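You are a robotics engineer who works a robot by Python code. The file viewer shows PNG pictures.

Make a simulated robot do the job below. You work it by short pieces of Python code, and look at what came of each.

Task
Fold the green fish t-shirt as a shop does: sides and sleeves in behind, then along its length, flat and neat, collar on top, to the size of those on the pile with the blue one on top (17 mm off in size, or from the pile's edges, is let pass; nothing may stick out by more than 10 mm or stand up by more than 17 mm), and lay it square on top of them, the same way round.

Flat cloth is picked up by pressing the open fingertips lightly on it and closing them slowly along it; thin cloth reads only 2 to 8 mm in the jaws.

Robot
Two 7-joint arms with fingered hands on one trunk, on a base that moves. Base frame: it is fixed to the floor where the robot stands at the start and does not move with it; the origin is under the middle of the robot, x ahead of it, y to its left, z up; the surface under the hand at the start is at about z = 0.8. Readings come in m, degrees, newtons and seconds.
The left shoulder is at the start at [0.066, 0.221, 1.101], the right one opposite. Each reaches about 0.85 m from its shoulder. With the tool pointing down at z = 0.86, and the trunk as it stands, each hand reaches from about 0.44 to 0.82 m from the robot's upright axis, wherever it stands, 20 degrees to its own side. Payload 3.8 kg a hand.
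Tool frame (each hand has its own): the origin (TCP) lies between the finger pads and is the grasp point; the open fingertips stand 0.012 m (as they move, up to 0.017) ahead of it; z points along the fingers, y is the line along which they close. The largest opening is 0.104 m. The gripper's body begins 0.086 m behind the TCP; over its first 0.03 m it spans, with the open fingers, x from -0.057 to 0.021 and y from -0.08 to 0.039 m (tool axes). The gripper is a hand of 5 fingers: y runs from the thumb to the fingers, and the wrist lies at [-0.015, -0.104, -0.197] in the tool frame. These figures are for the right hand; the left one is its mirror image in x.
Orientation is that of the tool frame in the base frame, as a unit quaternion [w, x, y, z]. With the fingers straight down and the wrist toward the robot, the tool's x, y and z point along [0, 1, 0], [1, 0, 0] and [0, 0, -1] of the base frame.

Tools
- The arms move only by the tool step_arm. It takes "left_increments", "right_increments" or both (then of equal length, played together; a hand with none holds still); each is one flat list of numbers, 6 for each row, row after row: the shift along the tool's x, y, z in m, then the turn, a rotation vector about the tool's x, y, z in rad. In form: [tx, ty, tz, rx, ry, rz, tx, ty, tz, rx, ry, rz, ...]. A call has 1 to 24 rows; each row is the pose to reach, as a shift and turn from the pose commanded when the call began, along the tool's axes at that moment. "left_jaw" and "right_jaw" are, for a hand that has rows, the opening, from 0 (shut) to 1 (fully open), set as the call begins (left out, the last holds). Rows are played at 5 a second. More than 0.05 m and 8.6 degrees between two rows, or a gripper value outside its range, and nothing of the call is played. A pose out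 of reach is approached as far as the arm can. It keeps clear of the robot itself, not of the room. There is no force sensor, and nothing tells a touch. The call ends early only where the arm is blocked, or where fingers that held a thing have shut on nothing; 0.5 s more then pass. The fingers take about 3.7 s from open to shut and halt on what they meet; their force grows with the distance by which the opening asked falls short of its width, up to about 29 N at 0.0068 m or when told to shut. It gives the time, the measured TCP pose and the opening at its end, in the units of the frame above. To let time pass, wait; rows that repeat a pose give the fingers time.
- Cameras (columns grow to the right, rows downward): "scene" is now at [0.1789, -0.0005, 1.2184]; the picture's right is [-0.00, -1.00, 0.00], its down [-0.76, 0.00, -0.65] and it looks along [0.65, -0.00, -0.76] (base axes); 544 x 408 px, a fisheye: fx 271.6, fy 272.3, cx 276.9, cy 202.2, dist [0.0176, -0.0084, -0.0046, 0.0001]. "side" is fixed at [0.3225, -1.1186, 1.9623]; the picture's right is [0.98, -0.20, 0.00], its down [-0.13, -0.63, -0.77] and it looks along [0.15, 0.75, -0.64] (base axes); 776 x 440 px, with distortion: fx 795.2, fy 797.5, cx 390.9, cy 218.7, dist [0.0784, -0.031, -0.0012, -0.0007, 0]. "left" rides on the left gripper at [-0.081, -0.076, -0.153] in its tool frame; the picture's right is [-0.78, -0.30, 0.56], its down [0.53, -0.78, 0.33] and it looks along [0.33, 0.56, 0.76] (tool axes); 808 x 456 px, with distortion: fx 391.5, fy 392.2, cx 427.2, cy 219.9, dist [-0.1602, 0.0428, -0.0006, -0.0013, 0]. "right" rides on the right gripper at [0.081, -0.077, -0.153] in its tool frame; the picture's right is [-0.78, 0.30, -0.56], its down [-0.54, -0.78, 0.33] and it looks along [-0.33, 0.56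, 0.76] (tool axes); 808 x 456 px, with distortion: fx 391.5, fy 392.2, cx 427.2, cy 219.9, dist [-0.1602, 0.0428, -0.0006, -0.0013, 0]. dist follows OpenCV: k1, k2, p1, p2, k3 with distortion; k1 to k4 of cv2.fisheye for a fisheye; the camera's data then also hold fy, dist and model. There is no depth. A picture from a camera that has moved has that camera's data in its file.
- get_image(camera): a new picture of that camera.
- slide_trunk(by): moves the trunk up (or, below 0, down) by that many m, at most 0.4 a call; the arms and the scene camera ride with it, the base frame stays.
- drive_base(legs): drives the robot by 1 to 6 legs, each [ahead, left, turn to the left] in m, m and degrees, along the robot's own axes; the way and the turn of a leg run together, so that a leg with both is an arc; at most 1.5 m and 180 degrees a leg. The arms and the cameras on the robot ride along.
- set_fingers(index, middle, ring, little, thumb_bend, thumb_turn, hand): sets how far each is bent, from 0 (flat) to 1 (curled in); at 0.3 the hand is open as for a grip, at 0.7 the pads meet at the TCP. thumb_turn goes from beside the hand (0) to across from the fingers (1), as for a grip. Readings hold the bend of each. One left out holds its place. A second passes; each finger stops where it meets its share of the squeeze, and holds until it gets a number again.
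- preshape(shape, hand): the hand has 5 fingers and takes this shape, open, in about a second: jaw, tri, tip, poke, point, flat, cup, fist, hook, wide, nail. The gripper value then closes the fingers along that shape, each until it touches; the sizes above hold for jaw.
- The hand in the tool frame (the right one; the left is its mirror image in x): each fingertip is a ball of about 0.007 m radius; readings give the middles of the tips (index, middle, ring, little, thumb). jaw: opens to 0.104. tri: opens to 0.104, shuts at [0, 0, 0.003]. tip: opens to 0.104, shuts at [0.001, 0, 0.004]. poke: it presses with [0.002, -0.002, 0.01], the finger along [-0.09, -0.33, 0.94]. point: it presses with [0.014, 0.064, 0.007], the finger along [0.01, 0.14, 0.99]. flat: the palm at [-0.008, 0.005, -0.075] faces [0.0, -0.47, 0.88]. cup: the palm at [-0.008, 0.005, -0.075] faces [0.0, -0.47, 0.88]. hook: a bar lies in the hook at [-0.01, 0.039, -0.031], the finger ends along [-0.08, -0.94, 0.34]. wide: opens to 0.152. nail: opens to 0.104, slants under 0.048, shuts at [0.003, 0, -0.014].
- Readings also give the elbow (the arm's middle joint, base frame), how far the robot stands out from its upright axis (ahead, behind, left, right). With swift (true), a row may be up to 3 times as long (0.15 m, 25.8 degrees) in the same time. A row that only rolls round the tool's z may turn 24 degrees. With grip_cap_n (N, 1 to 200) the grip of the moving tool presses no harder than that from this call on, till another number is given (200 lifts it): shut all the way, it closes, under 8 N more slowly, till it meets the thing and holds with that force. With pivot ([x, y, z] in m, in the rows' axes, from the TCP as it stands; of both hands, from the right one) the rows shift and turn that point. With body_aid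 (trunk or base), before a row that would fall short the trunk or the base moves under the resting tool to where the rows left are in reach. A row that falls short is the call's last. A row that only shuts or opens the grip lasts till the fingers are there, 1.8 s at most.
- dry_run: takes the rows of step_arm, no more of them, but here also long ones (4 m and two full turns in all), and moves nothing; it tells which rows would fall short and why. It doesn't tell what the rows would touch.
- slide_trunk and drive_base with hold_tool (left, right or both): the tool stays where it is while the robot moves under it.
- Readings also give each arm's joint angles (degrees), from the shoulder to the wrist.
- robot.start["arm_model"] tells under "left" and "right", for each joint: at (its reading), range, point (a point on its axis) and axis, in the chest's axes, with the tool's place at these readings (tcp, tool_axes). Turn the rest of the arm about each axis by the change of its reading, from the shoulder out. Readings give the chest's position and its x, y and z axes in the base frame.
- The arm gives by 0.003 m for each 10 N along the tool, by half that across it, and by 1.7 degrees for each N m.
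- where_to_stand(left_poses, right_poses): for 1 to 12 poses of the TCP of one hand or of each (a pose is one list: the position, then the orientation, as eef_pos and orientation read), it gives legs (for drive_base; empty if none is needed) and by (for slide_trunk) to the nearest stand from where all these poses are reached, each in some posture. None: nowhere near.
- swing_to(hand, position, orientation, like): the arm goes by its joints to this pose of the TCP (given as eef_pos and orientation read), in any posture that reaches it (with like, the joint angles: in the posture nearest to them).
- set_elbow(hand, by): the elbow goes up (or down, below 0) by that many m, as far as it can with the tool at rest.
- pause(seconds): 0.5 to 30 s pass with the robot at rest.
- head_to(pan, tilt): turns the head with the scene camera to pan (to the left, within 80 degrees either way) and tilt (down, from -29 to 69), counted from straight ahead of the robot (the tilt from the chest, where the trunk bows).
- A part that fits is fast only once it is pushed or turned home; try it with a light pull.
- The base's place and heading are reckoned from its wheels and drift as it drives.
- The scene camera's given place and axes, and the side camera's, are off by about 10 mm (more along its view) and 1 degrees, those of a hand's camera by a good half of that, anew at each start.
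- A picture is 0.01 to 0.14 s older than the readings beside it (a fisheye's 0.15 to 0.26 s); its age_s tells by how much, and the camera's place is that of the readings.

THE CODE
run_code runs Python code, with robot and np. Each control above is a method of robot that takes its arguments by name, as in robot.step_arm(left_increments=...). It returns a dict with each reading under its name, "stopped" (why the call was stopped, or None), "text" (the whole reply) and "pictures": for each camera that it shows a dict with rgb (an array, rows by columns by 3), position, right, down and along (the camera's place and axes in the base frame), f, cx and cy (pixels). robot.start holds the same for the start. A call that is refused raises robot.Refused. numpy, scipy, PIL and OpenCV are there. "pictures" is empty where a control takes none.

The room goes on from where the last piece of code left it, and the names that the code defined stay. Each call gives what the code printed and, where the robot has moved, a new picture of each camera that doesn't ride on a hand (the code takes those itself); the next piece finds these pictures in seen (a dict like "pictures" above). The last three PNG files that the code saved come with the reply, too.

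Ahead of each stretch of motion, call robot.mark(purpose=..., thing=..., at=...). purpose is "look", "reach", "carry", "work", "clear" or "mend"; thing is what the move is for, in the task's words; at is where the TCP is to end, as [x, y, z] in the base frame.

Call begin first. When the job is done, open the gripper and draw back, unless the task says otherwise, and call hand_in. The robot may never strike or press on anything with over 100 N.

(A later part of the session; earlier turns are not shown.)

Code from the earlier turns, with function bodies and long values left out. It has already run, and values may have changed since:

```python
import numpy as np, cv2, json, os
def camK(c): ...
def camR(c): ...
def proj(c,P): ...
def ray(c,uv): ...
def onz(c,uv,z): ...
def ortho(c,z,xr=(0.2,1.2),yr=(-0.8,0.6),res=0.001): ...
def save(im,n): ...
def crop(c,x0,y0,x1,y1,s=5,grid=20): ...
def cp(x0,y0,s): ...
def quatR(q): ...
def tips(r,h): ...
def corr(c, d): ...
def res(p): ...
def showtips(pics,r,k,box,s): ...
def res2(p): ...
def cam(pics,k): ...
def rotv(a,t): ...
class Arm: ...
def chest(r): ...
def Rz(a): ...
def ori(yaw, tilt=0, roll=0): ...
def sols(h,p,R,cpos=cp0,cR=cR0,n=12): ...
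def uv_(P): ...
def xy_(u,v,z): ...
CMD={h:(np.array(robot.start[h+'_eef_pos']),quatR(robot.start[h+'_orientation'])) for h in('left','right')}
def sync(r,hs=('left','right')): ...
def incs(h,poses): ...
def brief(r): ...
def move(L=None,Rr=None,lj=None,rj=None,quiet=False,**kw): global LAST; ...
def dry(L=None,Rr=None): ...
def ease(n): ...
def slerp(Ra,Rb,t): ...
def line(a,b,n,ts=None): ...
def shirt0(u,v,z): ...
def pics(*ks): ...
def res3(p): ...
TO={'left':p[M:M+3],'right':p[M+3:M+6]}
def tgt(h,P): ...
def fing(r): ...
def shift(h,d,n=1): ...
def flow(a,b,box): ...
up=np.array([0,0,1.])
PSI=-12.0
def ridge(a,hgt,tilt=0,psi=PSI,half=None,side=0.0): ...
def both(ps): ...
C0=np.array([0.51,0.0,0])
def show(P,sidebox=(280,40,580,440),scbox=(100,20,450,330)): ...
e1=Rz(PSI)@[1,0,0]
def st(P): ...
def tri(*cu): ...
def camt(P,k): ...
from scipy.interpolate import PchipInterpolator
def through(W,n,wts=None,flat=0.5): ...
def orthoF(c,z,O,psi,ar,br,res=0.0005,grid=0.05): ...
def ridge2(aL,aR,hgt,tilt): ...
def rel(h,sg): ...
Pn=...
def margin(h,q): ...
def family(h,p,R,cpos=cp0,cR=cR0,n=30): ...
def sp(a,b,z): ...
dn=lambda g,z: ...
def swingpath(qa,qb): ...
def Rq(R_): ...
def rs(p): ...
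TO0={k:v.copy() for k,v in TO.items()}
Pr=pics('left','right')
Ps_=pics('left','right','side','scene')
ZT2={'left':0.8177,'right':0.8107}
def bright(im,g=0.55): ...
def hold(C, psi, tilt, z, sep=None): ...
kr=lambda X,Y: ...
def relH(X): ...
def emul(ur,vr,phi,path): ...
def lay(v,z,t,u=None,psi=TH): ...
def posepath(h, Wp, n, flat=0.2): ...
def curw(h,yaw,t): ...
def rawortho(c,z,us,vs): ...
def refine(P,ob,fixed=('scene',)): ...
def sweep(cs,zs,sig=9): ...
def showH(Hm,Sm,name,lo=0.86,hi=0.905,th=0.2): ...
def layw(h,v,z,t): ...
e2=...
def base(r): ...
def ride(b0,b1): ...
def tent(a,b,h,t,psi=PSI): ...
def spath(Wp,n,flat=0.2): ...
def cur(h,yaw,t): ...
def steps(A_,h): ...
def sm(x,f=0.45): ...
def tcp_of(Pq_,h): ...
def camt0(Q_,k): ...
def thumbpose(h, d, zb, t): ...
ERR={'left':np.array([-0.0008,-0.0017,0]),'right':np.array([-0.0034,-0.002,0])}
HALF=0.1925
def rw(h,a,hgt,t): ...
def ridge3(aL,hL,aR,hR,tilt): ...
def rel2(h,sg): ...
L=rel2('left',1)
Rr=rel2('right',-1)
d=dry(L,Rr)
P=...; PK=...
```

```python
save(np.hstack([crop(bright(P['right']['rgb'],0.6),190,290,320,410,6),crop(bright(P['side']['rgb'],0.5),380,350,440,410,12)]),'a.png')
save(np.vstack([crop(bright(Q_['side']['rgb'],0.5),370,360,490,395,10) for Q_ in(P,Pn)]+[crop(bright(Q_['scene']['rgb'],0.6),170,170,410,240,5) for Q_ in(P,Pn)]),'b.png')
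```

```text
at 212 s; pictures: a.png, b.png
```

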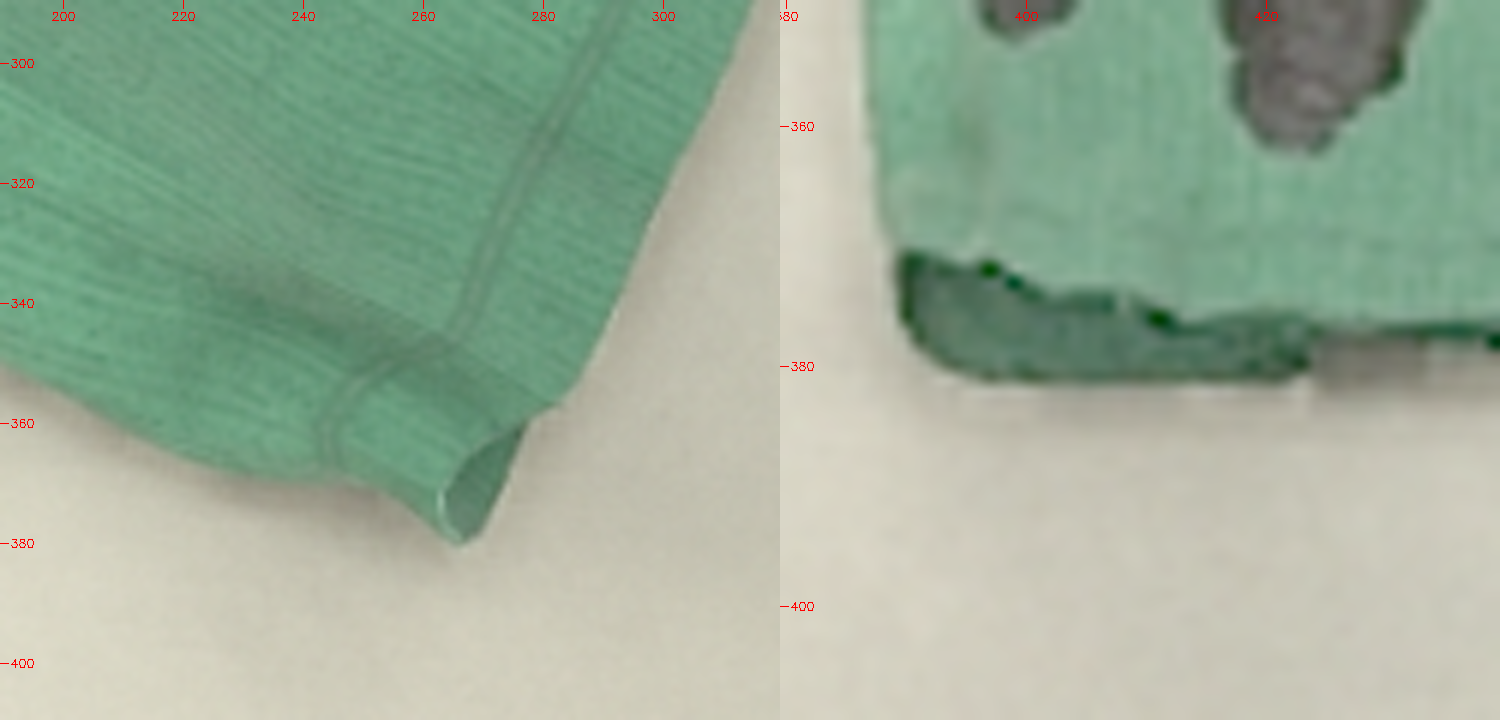

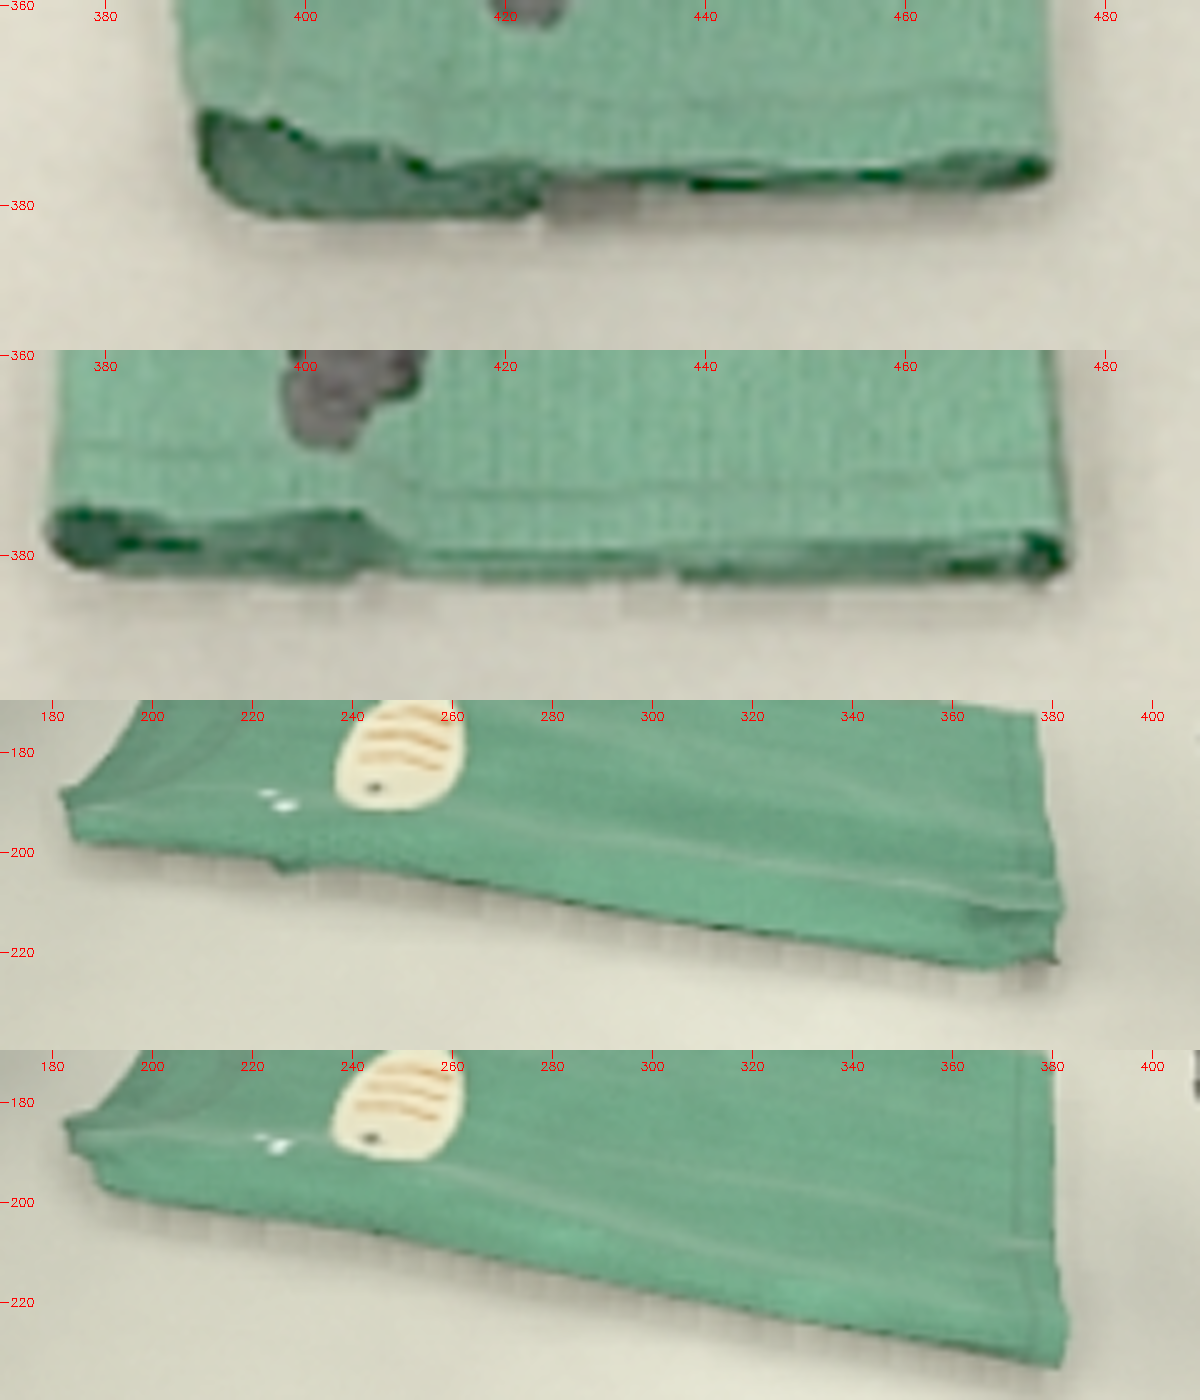

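```python
Y=PSI+2.4
def rp(a,b,z,t=0): 
    p=sp(a,b,0)-TO['right']-ERR['right']; s=p-C0; return (s@e1,s@e2,z,Y,t)
r0=cur('right',PSI+3,8)
Ra=spath([r0,rp(0.058,-0.205,0.875,3),rp(0.054,-0.193,0.835),rp(0.052,-0.192,0.8135)],10,flat=0.3)
Rb=[(sp(*rp(0.052-0.009*x,-0.192,0.8128)[:3]),ori(Y)) for x in (0.15,0.5,0.85,1.0)]
Rc=spath([rp(0.043,-0.192,0.8128),rp(0.043,-0.192,0.845),rp(0.055,-0.205,0.90,0)],7,flat=0.3)
Rr=Ra+Rb+Rc; print(steps(Rr,'right'))
d=dry(Rr=Rr)
if 'short' not in d['text']:
    robot.mark(purpose="work",thing="green fish t-shirt: smooth the hem corner flat",at=[float(x) for x in Rb[-1][0]])
    r=move(Rr=Rr)
    P=pics('scene','side','left','right'); PL=P
    ims=[bright(orthoF(camt(P,k),0.812,C0,PSI,(-0.04,0.22),(-0.26,0.28),res=0.0005,grid=0.02),0.7) for k in('right','side','scene')]
    save(np.vstack(ims),'a.png'); save(np.vstack([crop(bright(Q_['side']['rgb'],0.5),370,360,490,395,10) for Q_ in(P,PK)]+[crop(bright(Q_['scene']['rgb'],0.6),170,170,410,240,5) for Q_ in(P,PK)]),'b.png'); save(bright(P['right']['rgb'],0.7),'c.png')
```

```text
(np.float64(0.0175), np.float64(1.6))
every row is in reach
right fingertips at the last pose, as now bent (base frame): [[0.535, -0.211, 0.896], [0.532, -0.227, 0.896], [0.529, -0.244, 0.9], [0.529, -0.259, 0.912], [0.501, -0.211, 0.897]]
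t 217.0 stopped None
left uvz [0.4795 0.4303 0.9361] err [-0.4 -1.8  2.3] [-0.1 -0.  -0.3] open 0.0175 elbow [0.035 0.514 1.084] q [93.1, 62.7, -77.6, 107.3, 60.0, -59.7, 41.3]
right uvz [ 0.5601 -0.0057  0.9008] err [-3.3 -2.1  0.8] [ 0.3  0.2 -0.2] open 0.0185 elbow [ 0.376 -0.361  1.111] q [106.2, 64.2, -95.7, 122.7, 56.3, -75.1, 73.4]
at 217 s; pictures: scene, side, a.png, b.png, c.png
```

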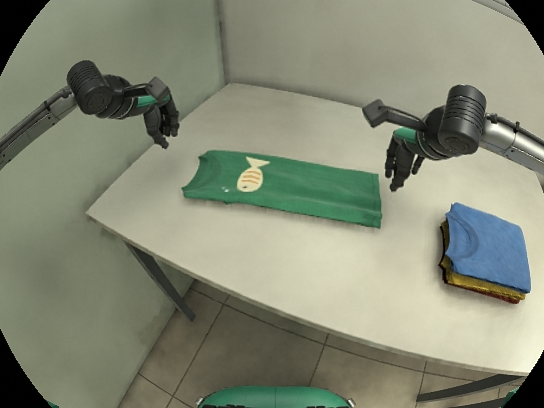

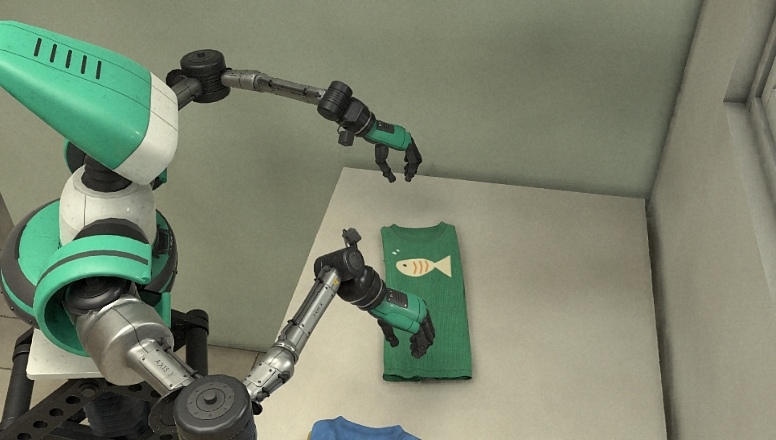

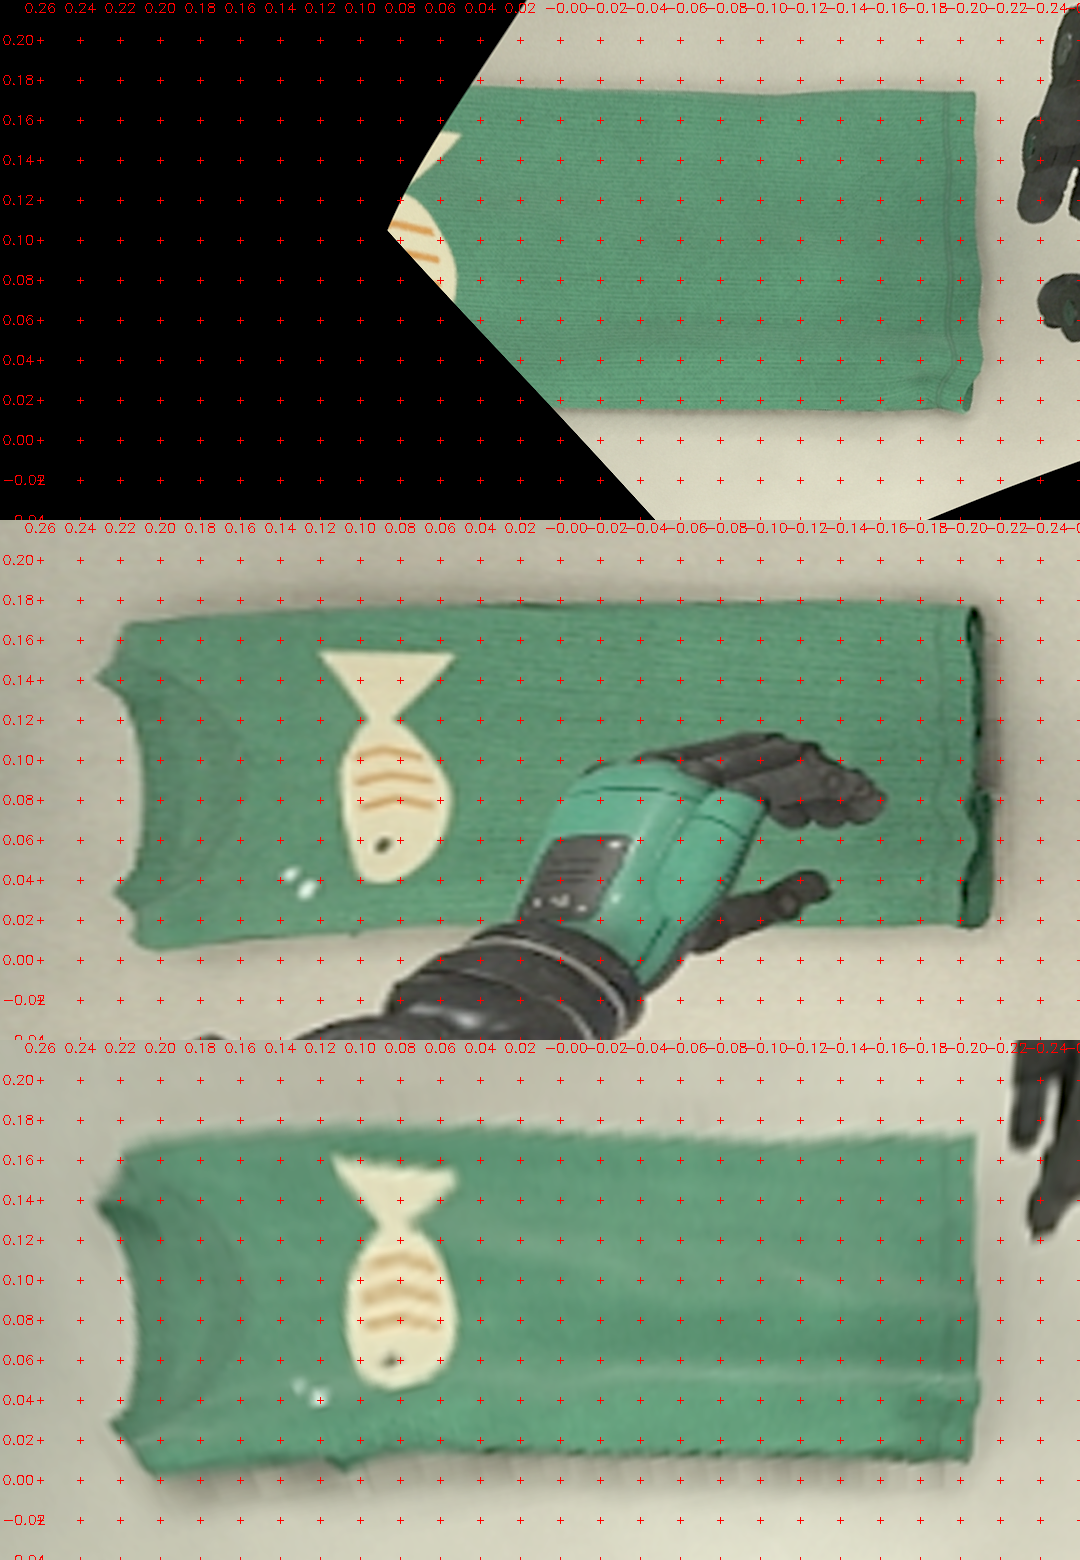

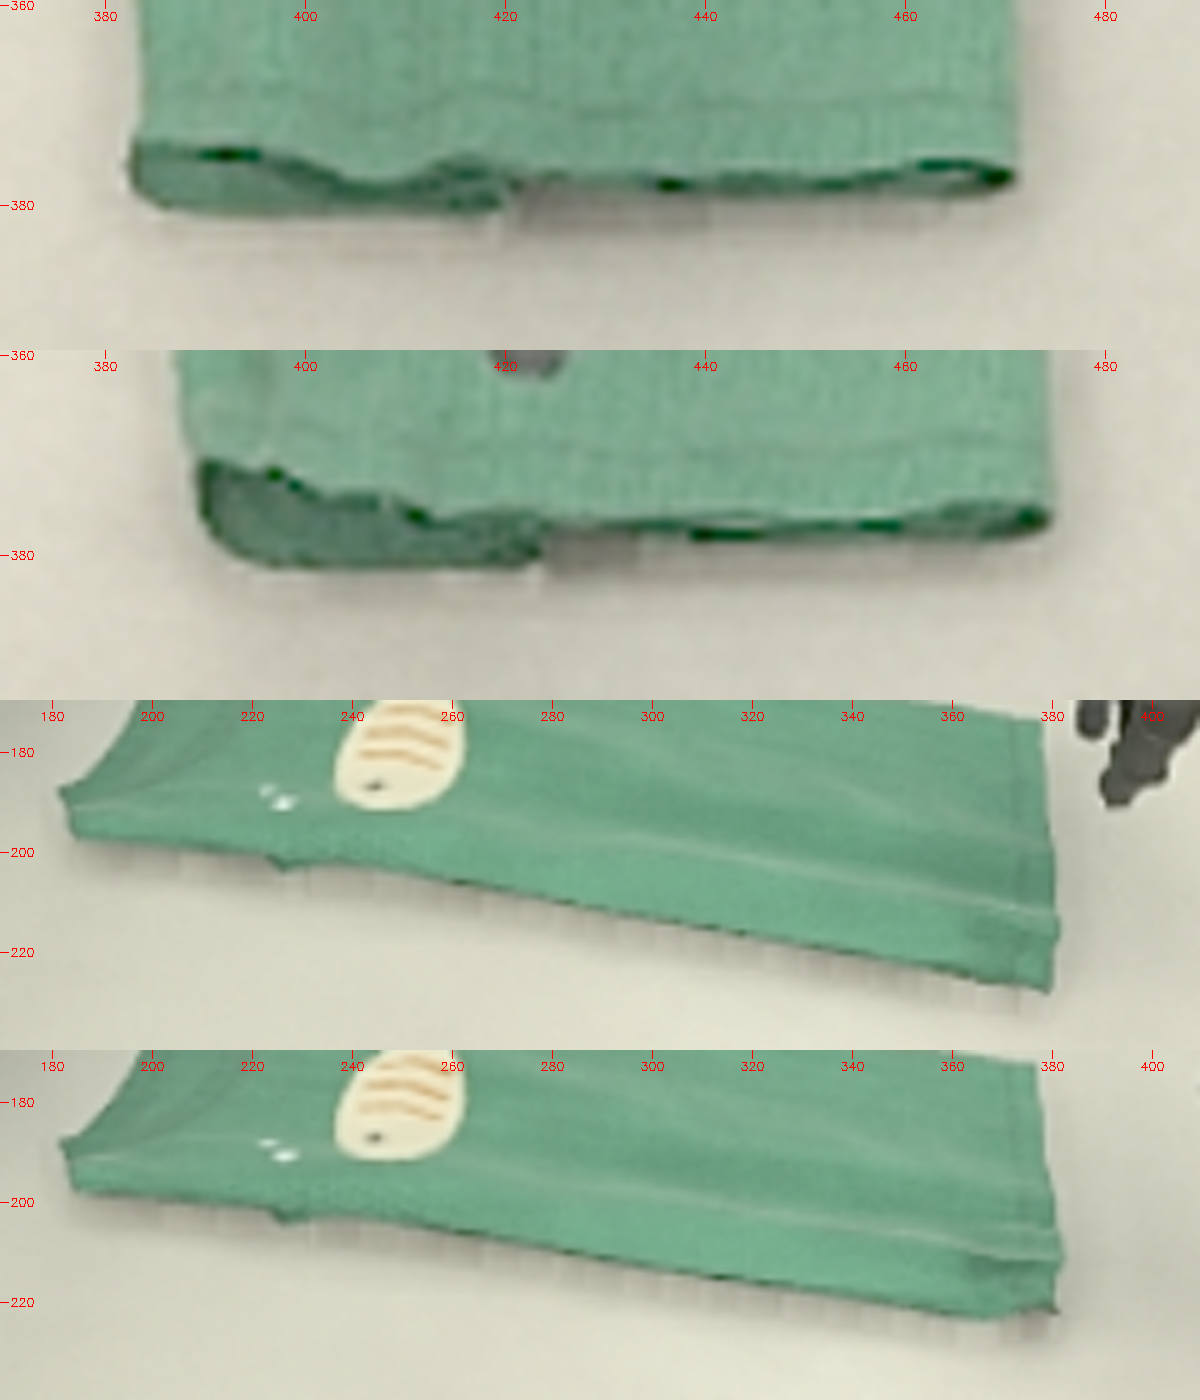

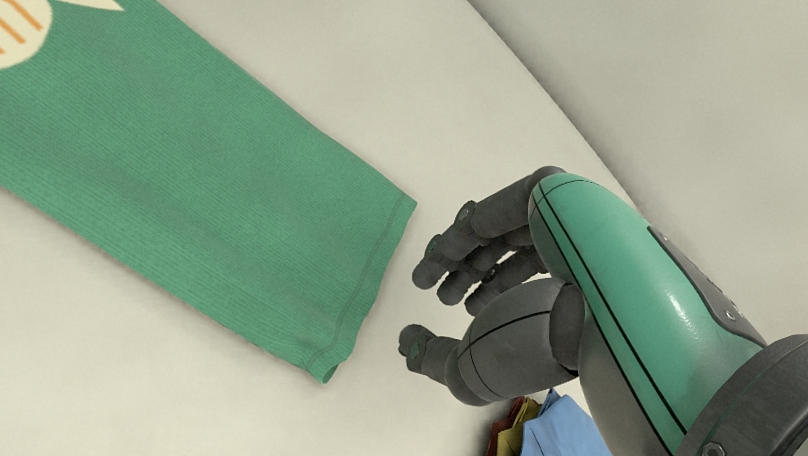

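```python
TOY={'left':np.array([-0.00195,0.00042,-0.002]),'right':np.array([0.00258,0.00494,0.00246])}
PS2=PSI+1.4; E1=Rz(PS2)@[1,0,0]; SEP=0.098; CM=sp(0.096,0.0,0)
ERY={'left':np.array([-0.0005,-0.002,0]),'right':np.array([-0.0025,-0.0024,0])}
def midpose(h,z):
    p=CM+(-1 if h=='left' else 1)*SEP/2*E1-TOY[h]-ERY[h]; p[2]=ZT2[h]+z; return p,ori(PS2+(-90 if h=='left' else 90))
def sv(p): s=p-C0; return (s@e1,s@e2,s[2])
gl=sv(midpose('left',0.06)[0]); gr=sv(midpose('right',0.06)[0]); l0=cur('left',PSI+3,8); r0=cur('right',Y,0)
n=20; x=sm(np.arange(1,n+1)/n,0.35)
def pth(W,x): 
    W=np.array(W,float); s=np.r_[0,np.cumsum(np.linalg.norm(np.diff(W[:,:3],axis=0),axis=1))]; return PchipInterpolator(s/s[-1],W)(x)
Wl=pth([l0[:3],(0.045,0.12,0.935),(gl[0],gl[1]+0.02,0.905),gl],x); Wr=pth([r0[:3],(0.115,-0.12,0.925),(gr[0],gr[1]-0.02,0.90),gr],x)
xr=sm(np.arange(1,n+1)/(n-3),0.5)
L=[(sp(*w),ori(l0[3]+(PS2-90-l0[3])*k,8*(1-k))) for w,k in zip(Wl,xr)]; Rr=[(sp(*w),ori(r0[3]+(PS2+90-r0[3])*k)) for w,k in zip(Wr,xr)]
print(steps(L,'left'),steps(Rr,'right')); d=dry(L,Rr)
```

```text
(np.float64(0.0183), np.float64(6.9)) (np.float64(0.0184), np.float64(6.7))
every row is in reach
left fingertips at the last pose, as now bent (base frame): [[0.549, -0.026, 0.875], [0.565, -0.029, 0.875], [0.581, -0.032, 0.879], [0.595, -0.037, 0.891], [0.561, 0.005, 0.876]]
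right fingertips at the last pose, as now bent (base frame): [[0.646, -0.017, 0.867], [0.663, -0.02, 0.866], [0.679, -0.023, 0.87], [0.695, -0.024, 0.882], [0.646, -0.051, 0.868]]
at 217 s; pictures: scene, side
```

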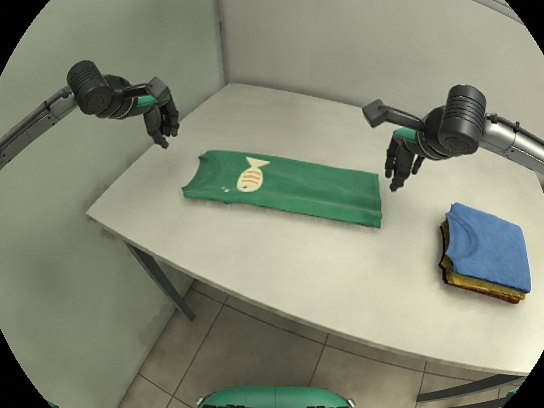

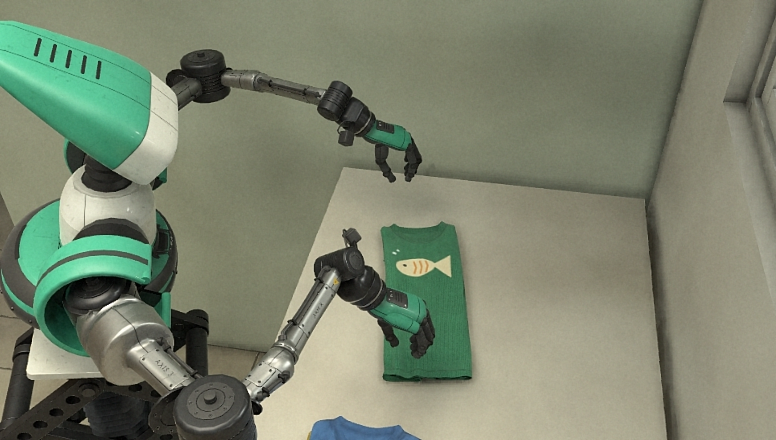

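```python
robot.mark(purpose="reach",thing="green fish t-shirt: middle of its length",at=[float(x) for x in CM+0.815*up])
r=move(L,Rr,0.47,0.47)
for h in TO: TO[h]=TOY[h].copy()
P=pics('scene','side','left','right'); PM=P
ims=[bright(orthoF(camt(P,k),0.812,C0,PSI,(-0.04,0.22),(-0.26,0.28),res=0.0005,grid=0.02),0.7) for k in('left','right','side','scene')]
save(np.vstack(ims[:2]),'a.png'); save(np.vstack(ims[2:]),'b.png'); save(np.hstack([bright(P[h]['rgb'],0.7) for h in('left','right')]),'c.png')
print({h:st(np.array(r[h+'_eef_pos'])+TO[h]) for h in TO})
```

```text
t 221.5 stopped None
left uvz [0.5213 0.1972 0.8797] err [-1.  -1.4  2. ] [0.  0.2 0.2] open 0.0479 elbow [0.205 0.406 1.052] q [89.4, 22.2, -75.3, 69.3, 107.1, -74.8, -57.8]
right uvz [0.6149 0.2098 0.871 ] err [-3.2 -2.4  0.3] [-0.2  0.2 -0.2] open 0.0482 elbow [ 0.428 -0.133  1.071] q [93.9, 17.1, -81.1, 48.9, 109.5, -67.0, -54.0]
{'left': array([ 0.0464, -0.0007,  0.0777]), 'right': array([0.1443, 0.0011, 0.0735])}
at 222 s; pictures: scene, side, a.png, b.png, c.png
```

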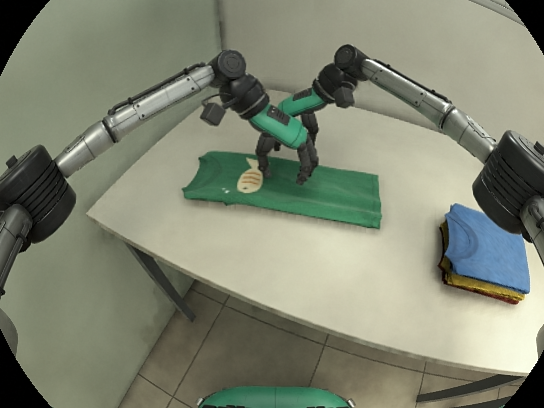

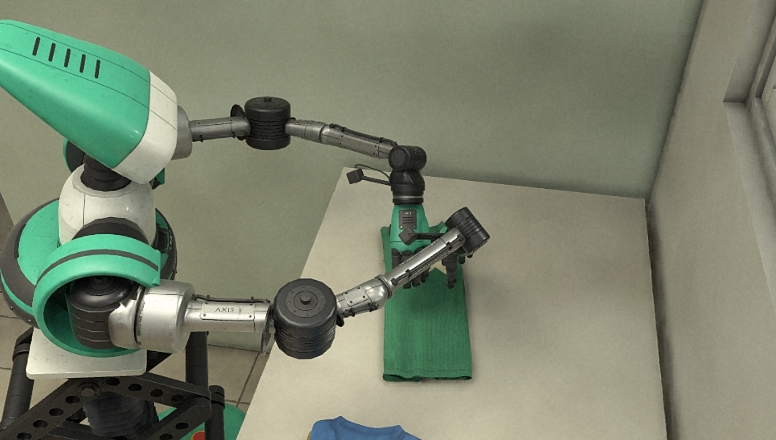

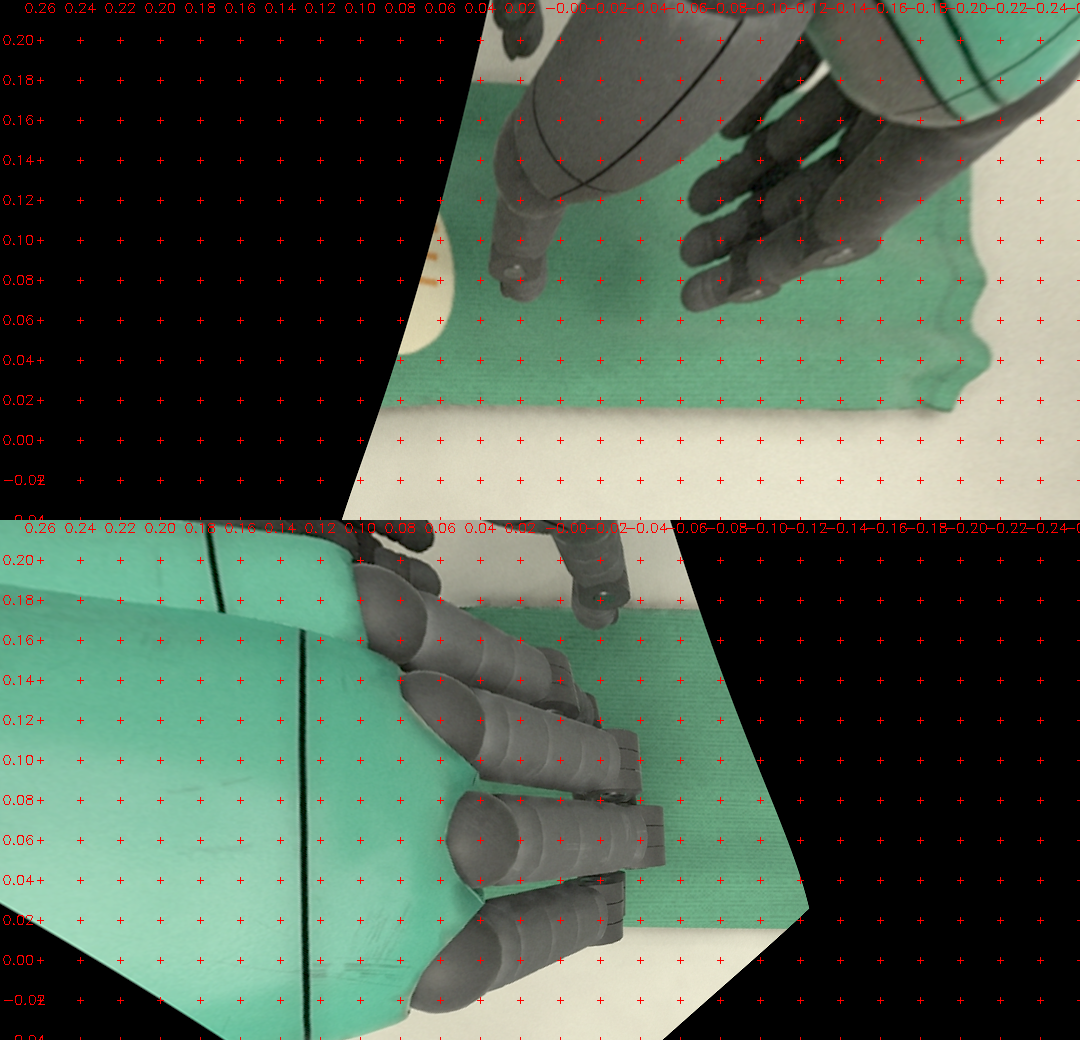

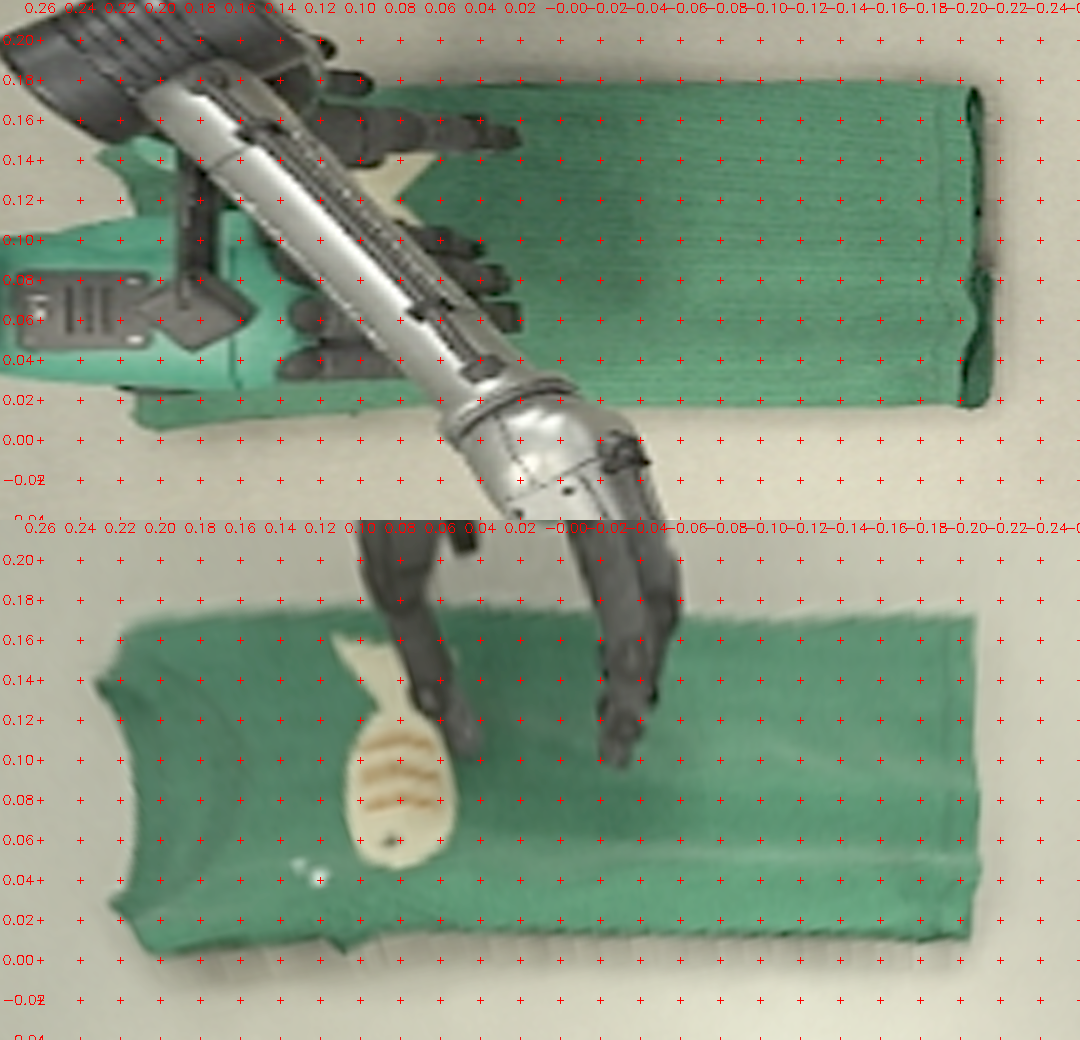

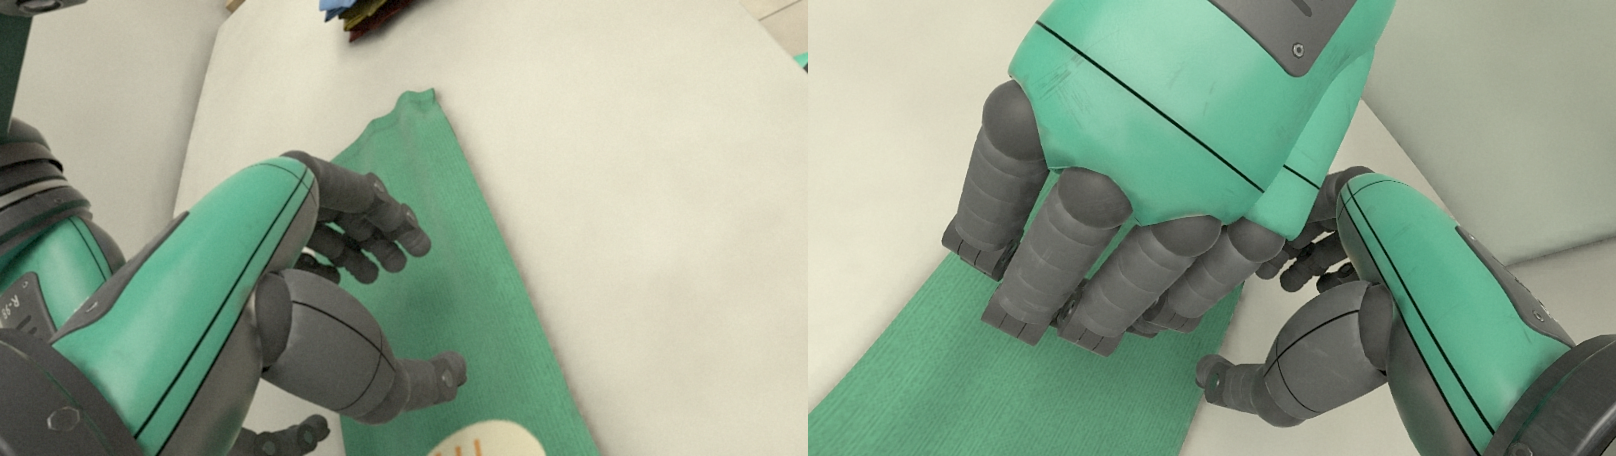

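```python
gl=midpose('left',-0.0012); gr=midpose('right',-0.0005)
r=move(line(CMD['left'],gl,7),line(CMD['right'],gr,7)); fing(r)
P=pics('left','right','scene','side'); PN=P
save(np.vstack([np.hstack([bright(Q_[h]['rgb'],0.7) for h in('left','right')]) for Q_ in(P,Pr)]),'a.png')
save(np.vstack([bright(orthoF(camt(P,k),0.812,C0,PSI,(-0.04,0.22),(-0.26,0.28),res=0.0005,grid=0.02),0.7) for k in('side','scene')]),'b.png')
```

```text
t 223.4 stopped None
left uvz [0.5216 0.1971 0.8192] err [-0.7 -1.6  2.7] [0.  0.2 0.2] open 0.0479 elbow [0.202 0.4   1.024] q [83.8, 21.2, -76.1, 66.9, 104.4, -71.0, -61.9]
right uvz [0.615  0.2096 0.8111] err [-3.2 -2.6  0.9] [-0.1  0.1 -0.2] open 0.0482 elbow [ 0.423 -0.126  1.045] q [89.2, 15.3, -82.9, 45.0, 110.3, -62.6, -59.0]
left [0.51, 0.51, 0.51, 0.51, 0.52, 1.0] [[-5.5, 31.5, 3.8], [11.1, 31.5, 3.7], [26.7, 31.2, -0.1], [41.6, 33.5, -11.9], [0.6, -33.2, 2.9]] tipz [0.8084 0.8085 0.8122 0.8239 0.8093]
right [0.51, 0.51, 0.51, 0.51, 0.52, 1.0] [[5.7, 31.2, 4.1], [-11.1, 31.9, 4.3], [-28.5, 31.6, -0.4], [-42.4, 33.8, -11.6], [-0.4, -31.1, 3.4]] tipz [0.7999 0.7997 0.8044 0.8155 0.8008]
at 223 s; pictures: scene, side, a.png, b.png
```

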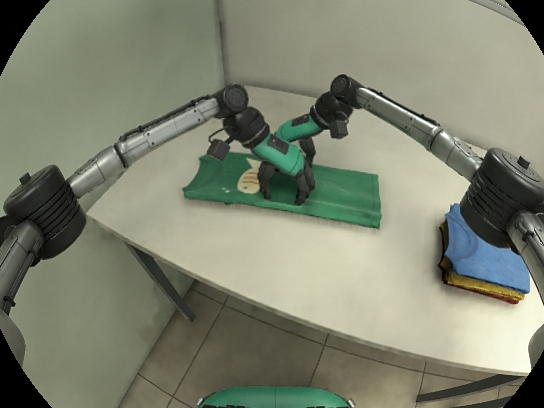

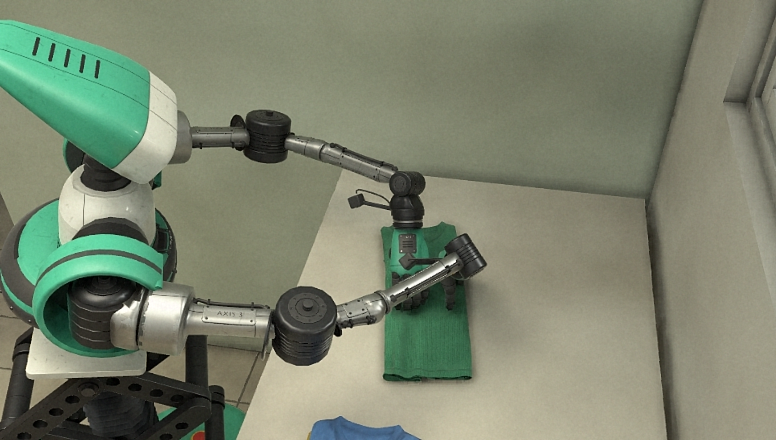

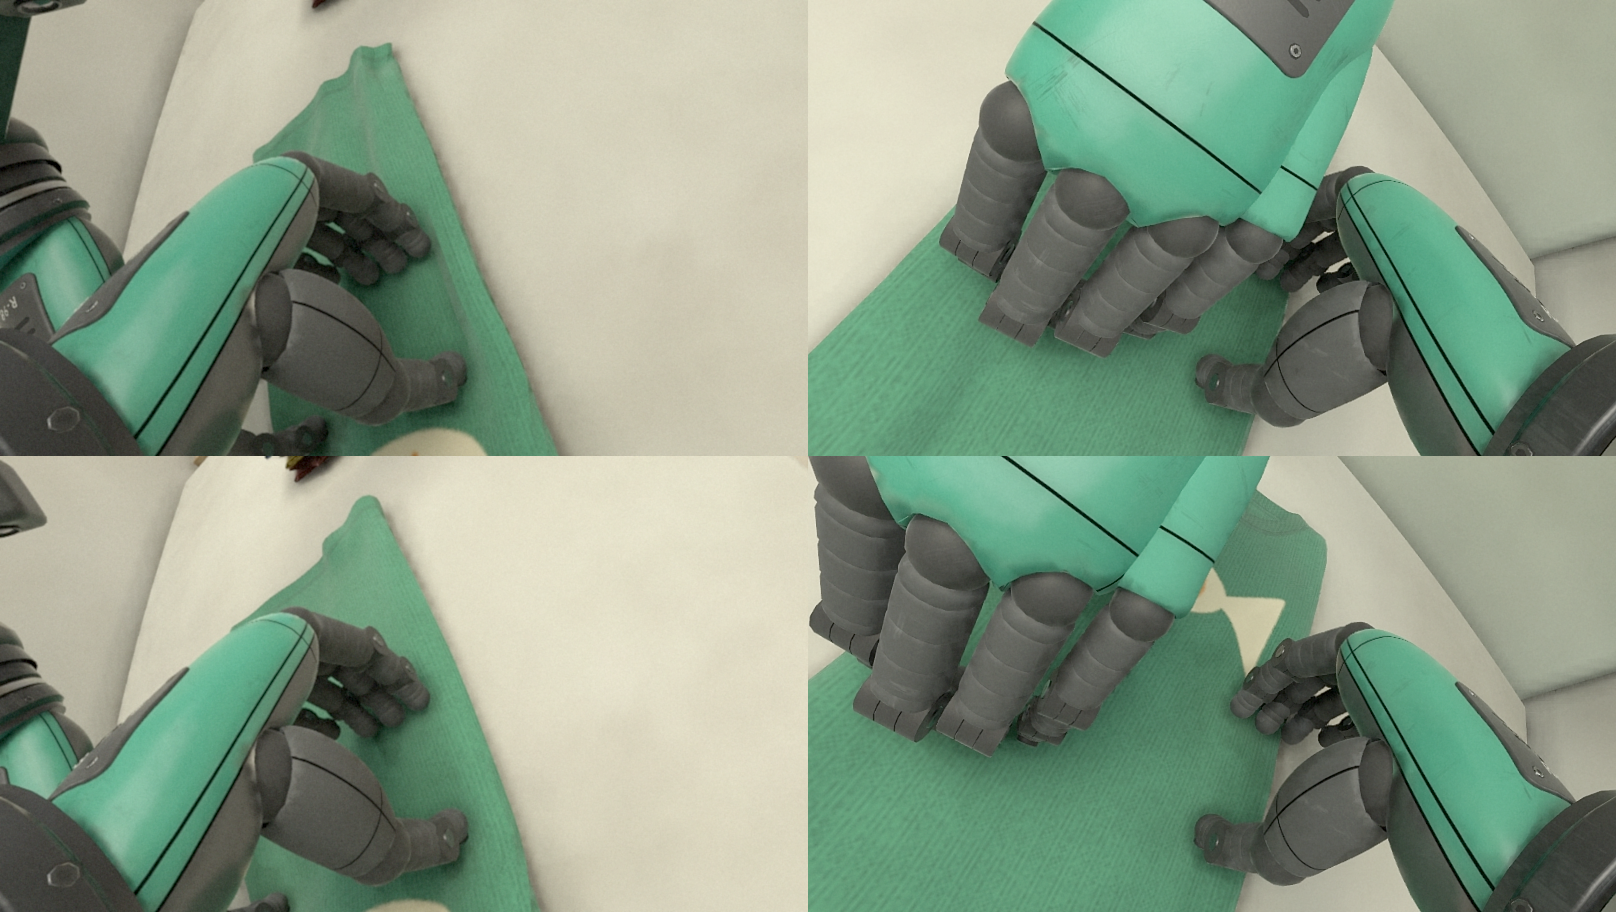

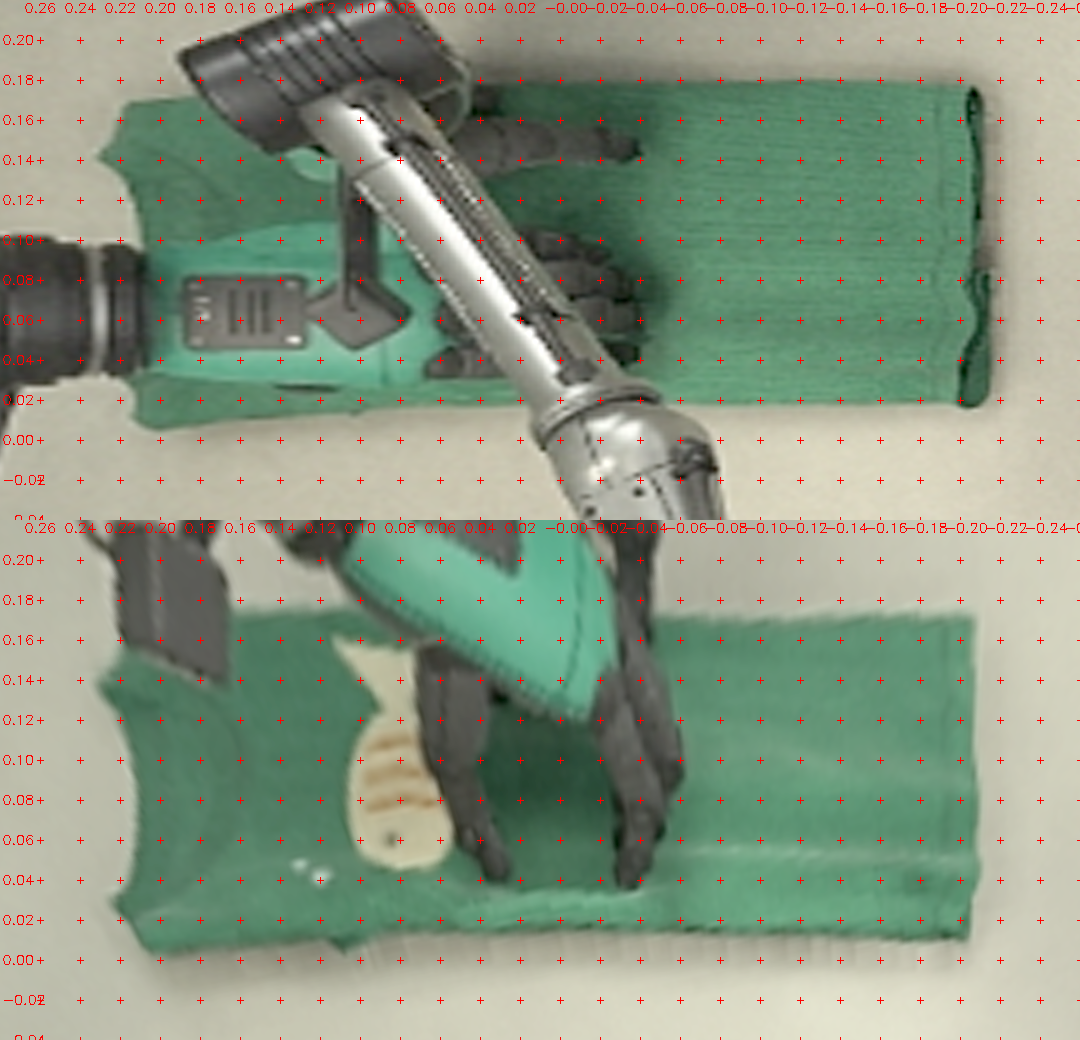

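```python
r=move(line(CMD['left'],(CMD['left'][0]-0.0012*up,CMD['left'][1]),10,ts=np.minimum(1,np.arange(1,11)/2)),line(CMD['right'],(CMD['right'][0]-0.0009*up,CMD['right'][1]),10,ts=np.minimum(1,np.arange(1,11)/2)),0,0); fing(r)
P=pics('left','right','scene','side'); PO=P
save(np.vstack([np.hstack([bright(Q_[h]['rgb'],0.7) for h in('left','right')]) for Q_ in(P,Ps_)]),'a.png')
save(np.vstack([bright(orthoF(camt(P,k),0.812,C0,PSI,(-0.04,0.22),(-0.26,0.28),res=0.0005,grid=0.02),0.7) for k in('side','scene')]),'b.png')
save(np.vstack([bright(orthoF(camt(Ps_,k),0.812,C0,PSI,(-0.04,0.22),(-0.26,0.28),res=0.0005,grid=0.02),0.7) for k in('side','scene')]),'c.png')
```

```text
t 227.8 stopped None
left uvz [0.5217 0.1967 0.8196] err [-0.8 -2.   4.3] [0.  0.1 0.2] open 0.0 elbow [0.202 0.4   1.024] q [83.8, 21.1, -76.1, 66.8, 104.4, -71.0, -61.9]
right uvz [0.6148 0.2097 0.8121] err [-3.3 -2.5  2.8] [-0.1  0.1 -0.2] open 0.0 elbow [ 0.423 -0.126  1.046] q [89.2, 15.2, -82.9, 45.0, 110.3, -62.7, -59.0]
left [0.68, 0.7, 0.71, 0.72, 0.68, 1.0] [[-7.5, 3.2, 4.1], [13.2, 3.9, 5.6], [28.0, 3.3, 1.3], [42.8, 2.3, -12.4], [1.2, -13.1, 4.1]] tipz [0.8085 0.807  0.8112 0.8249 0.8085]
right [0.68, 0.7, 0.71, 0.72, 0.68, 1.0] [[6.6, 5.8, 5.2], [-7.7, 4.7, 5.5], [-27.9, 0.0, 1.4], [-43.2, 2.3, -12.6], [1.7, -12.4, 4.2]] tipz [0.7999 0.7996 0.8036 0.8176 0.8009]
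at 228 s; pictures: scene, side, a.png, b.png, c.png
```

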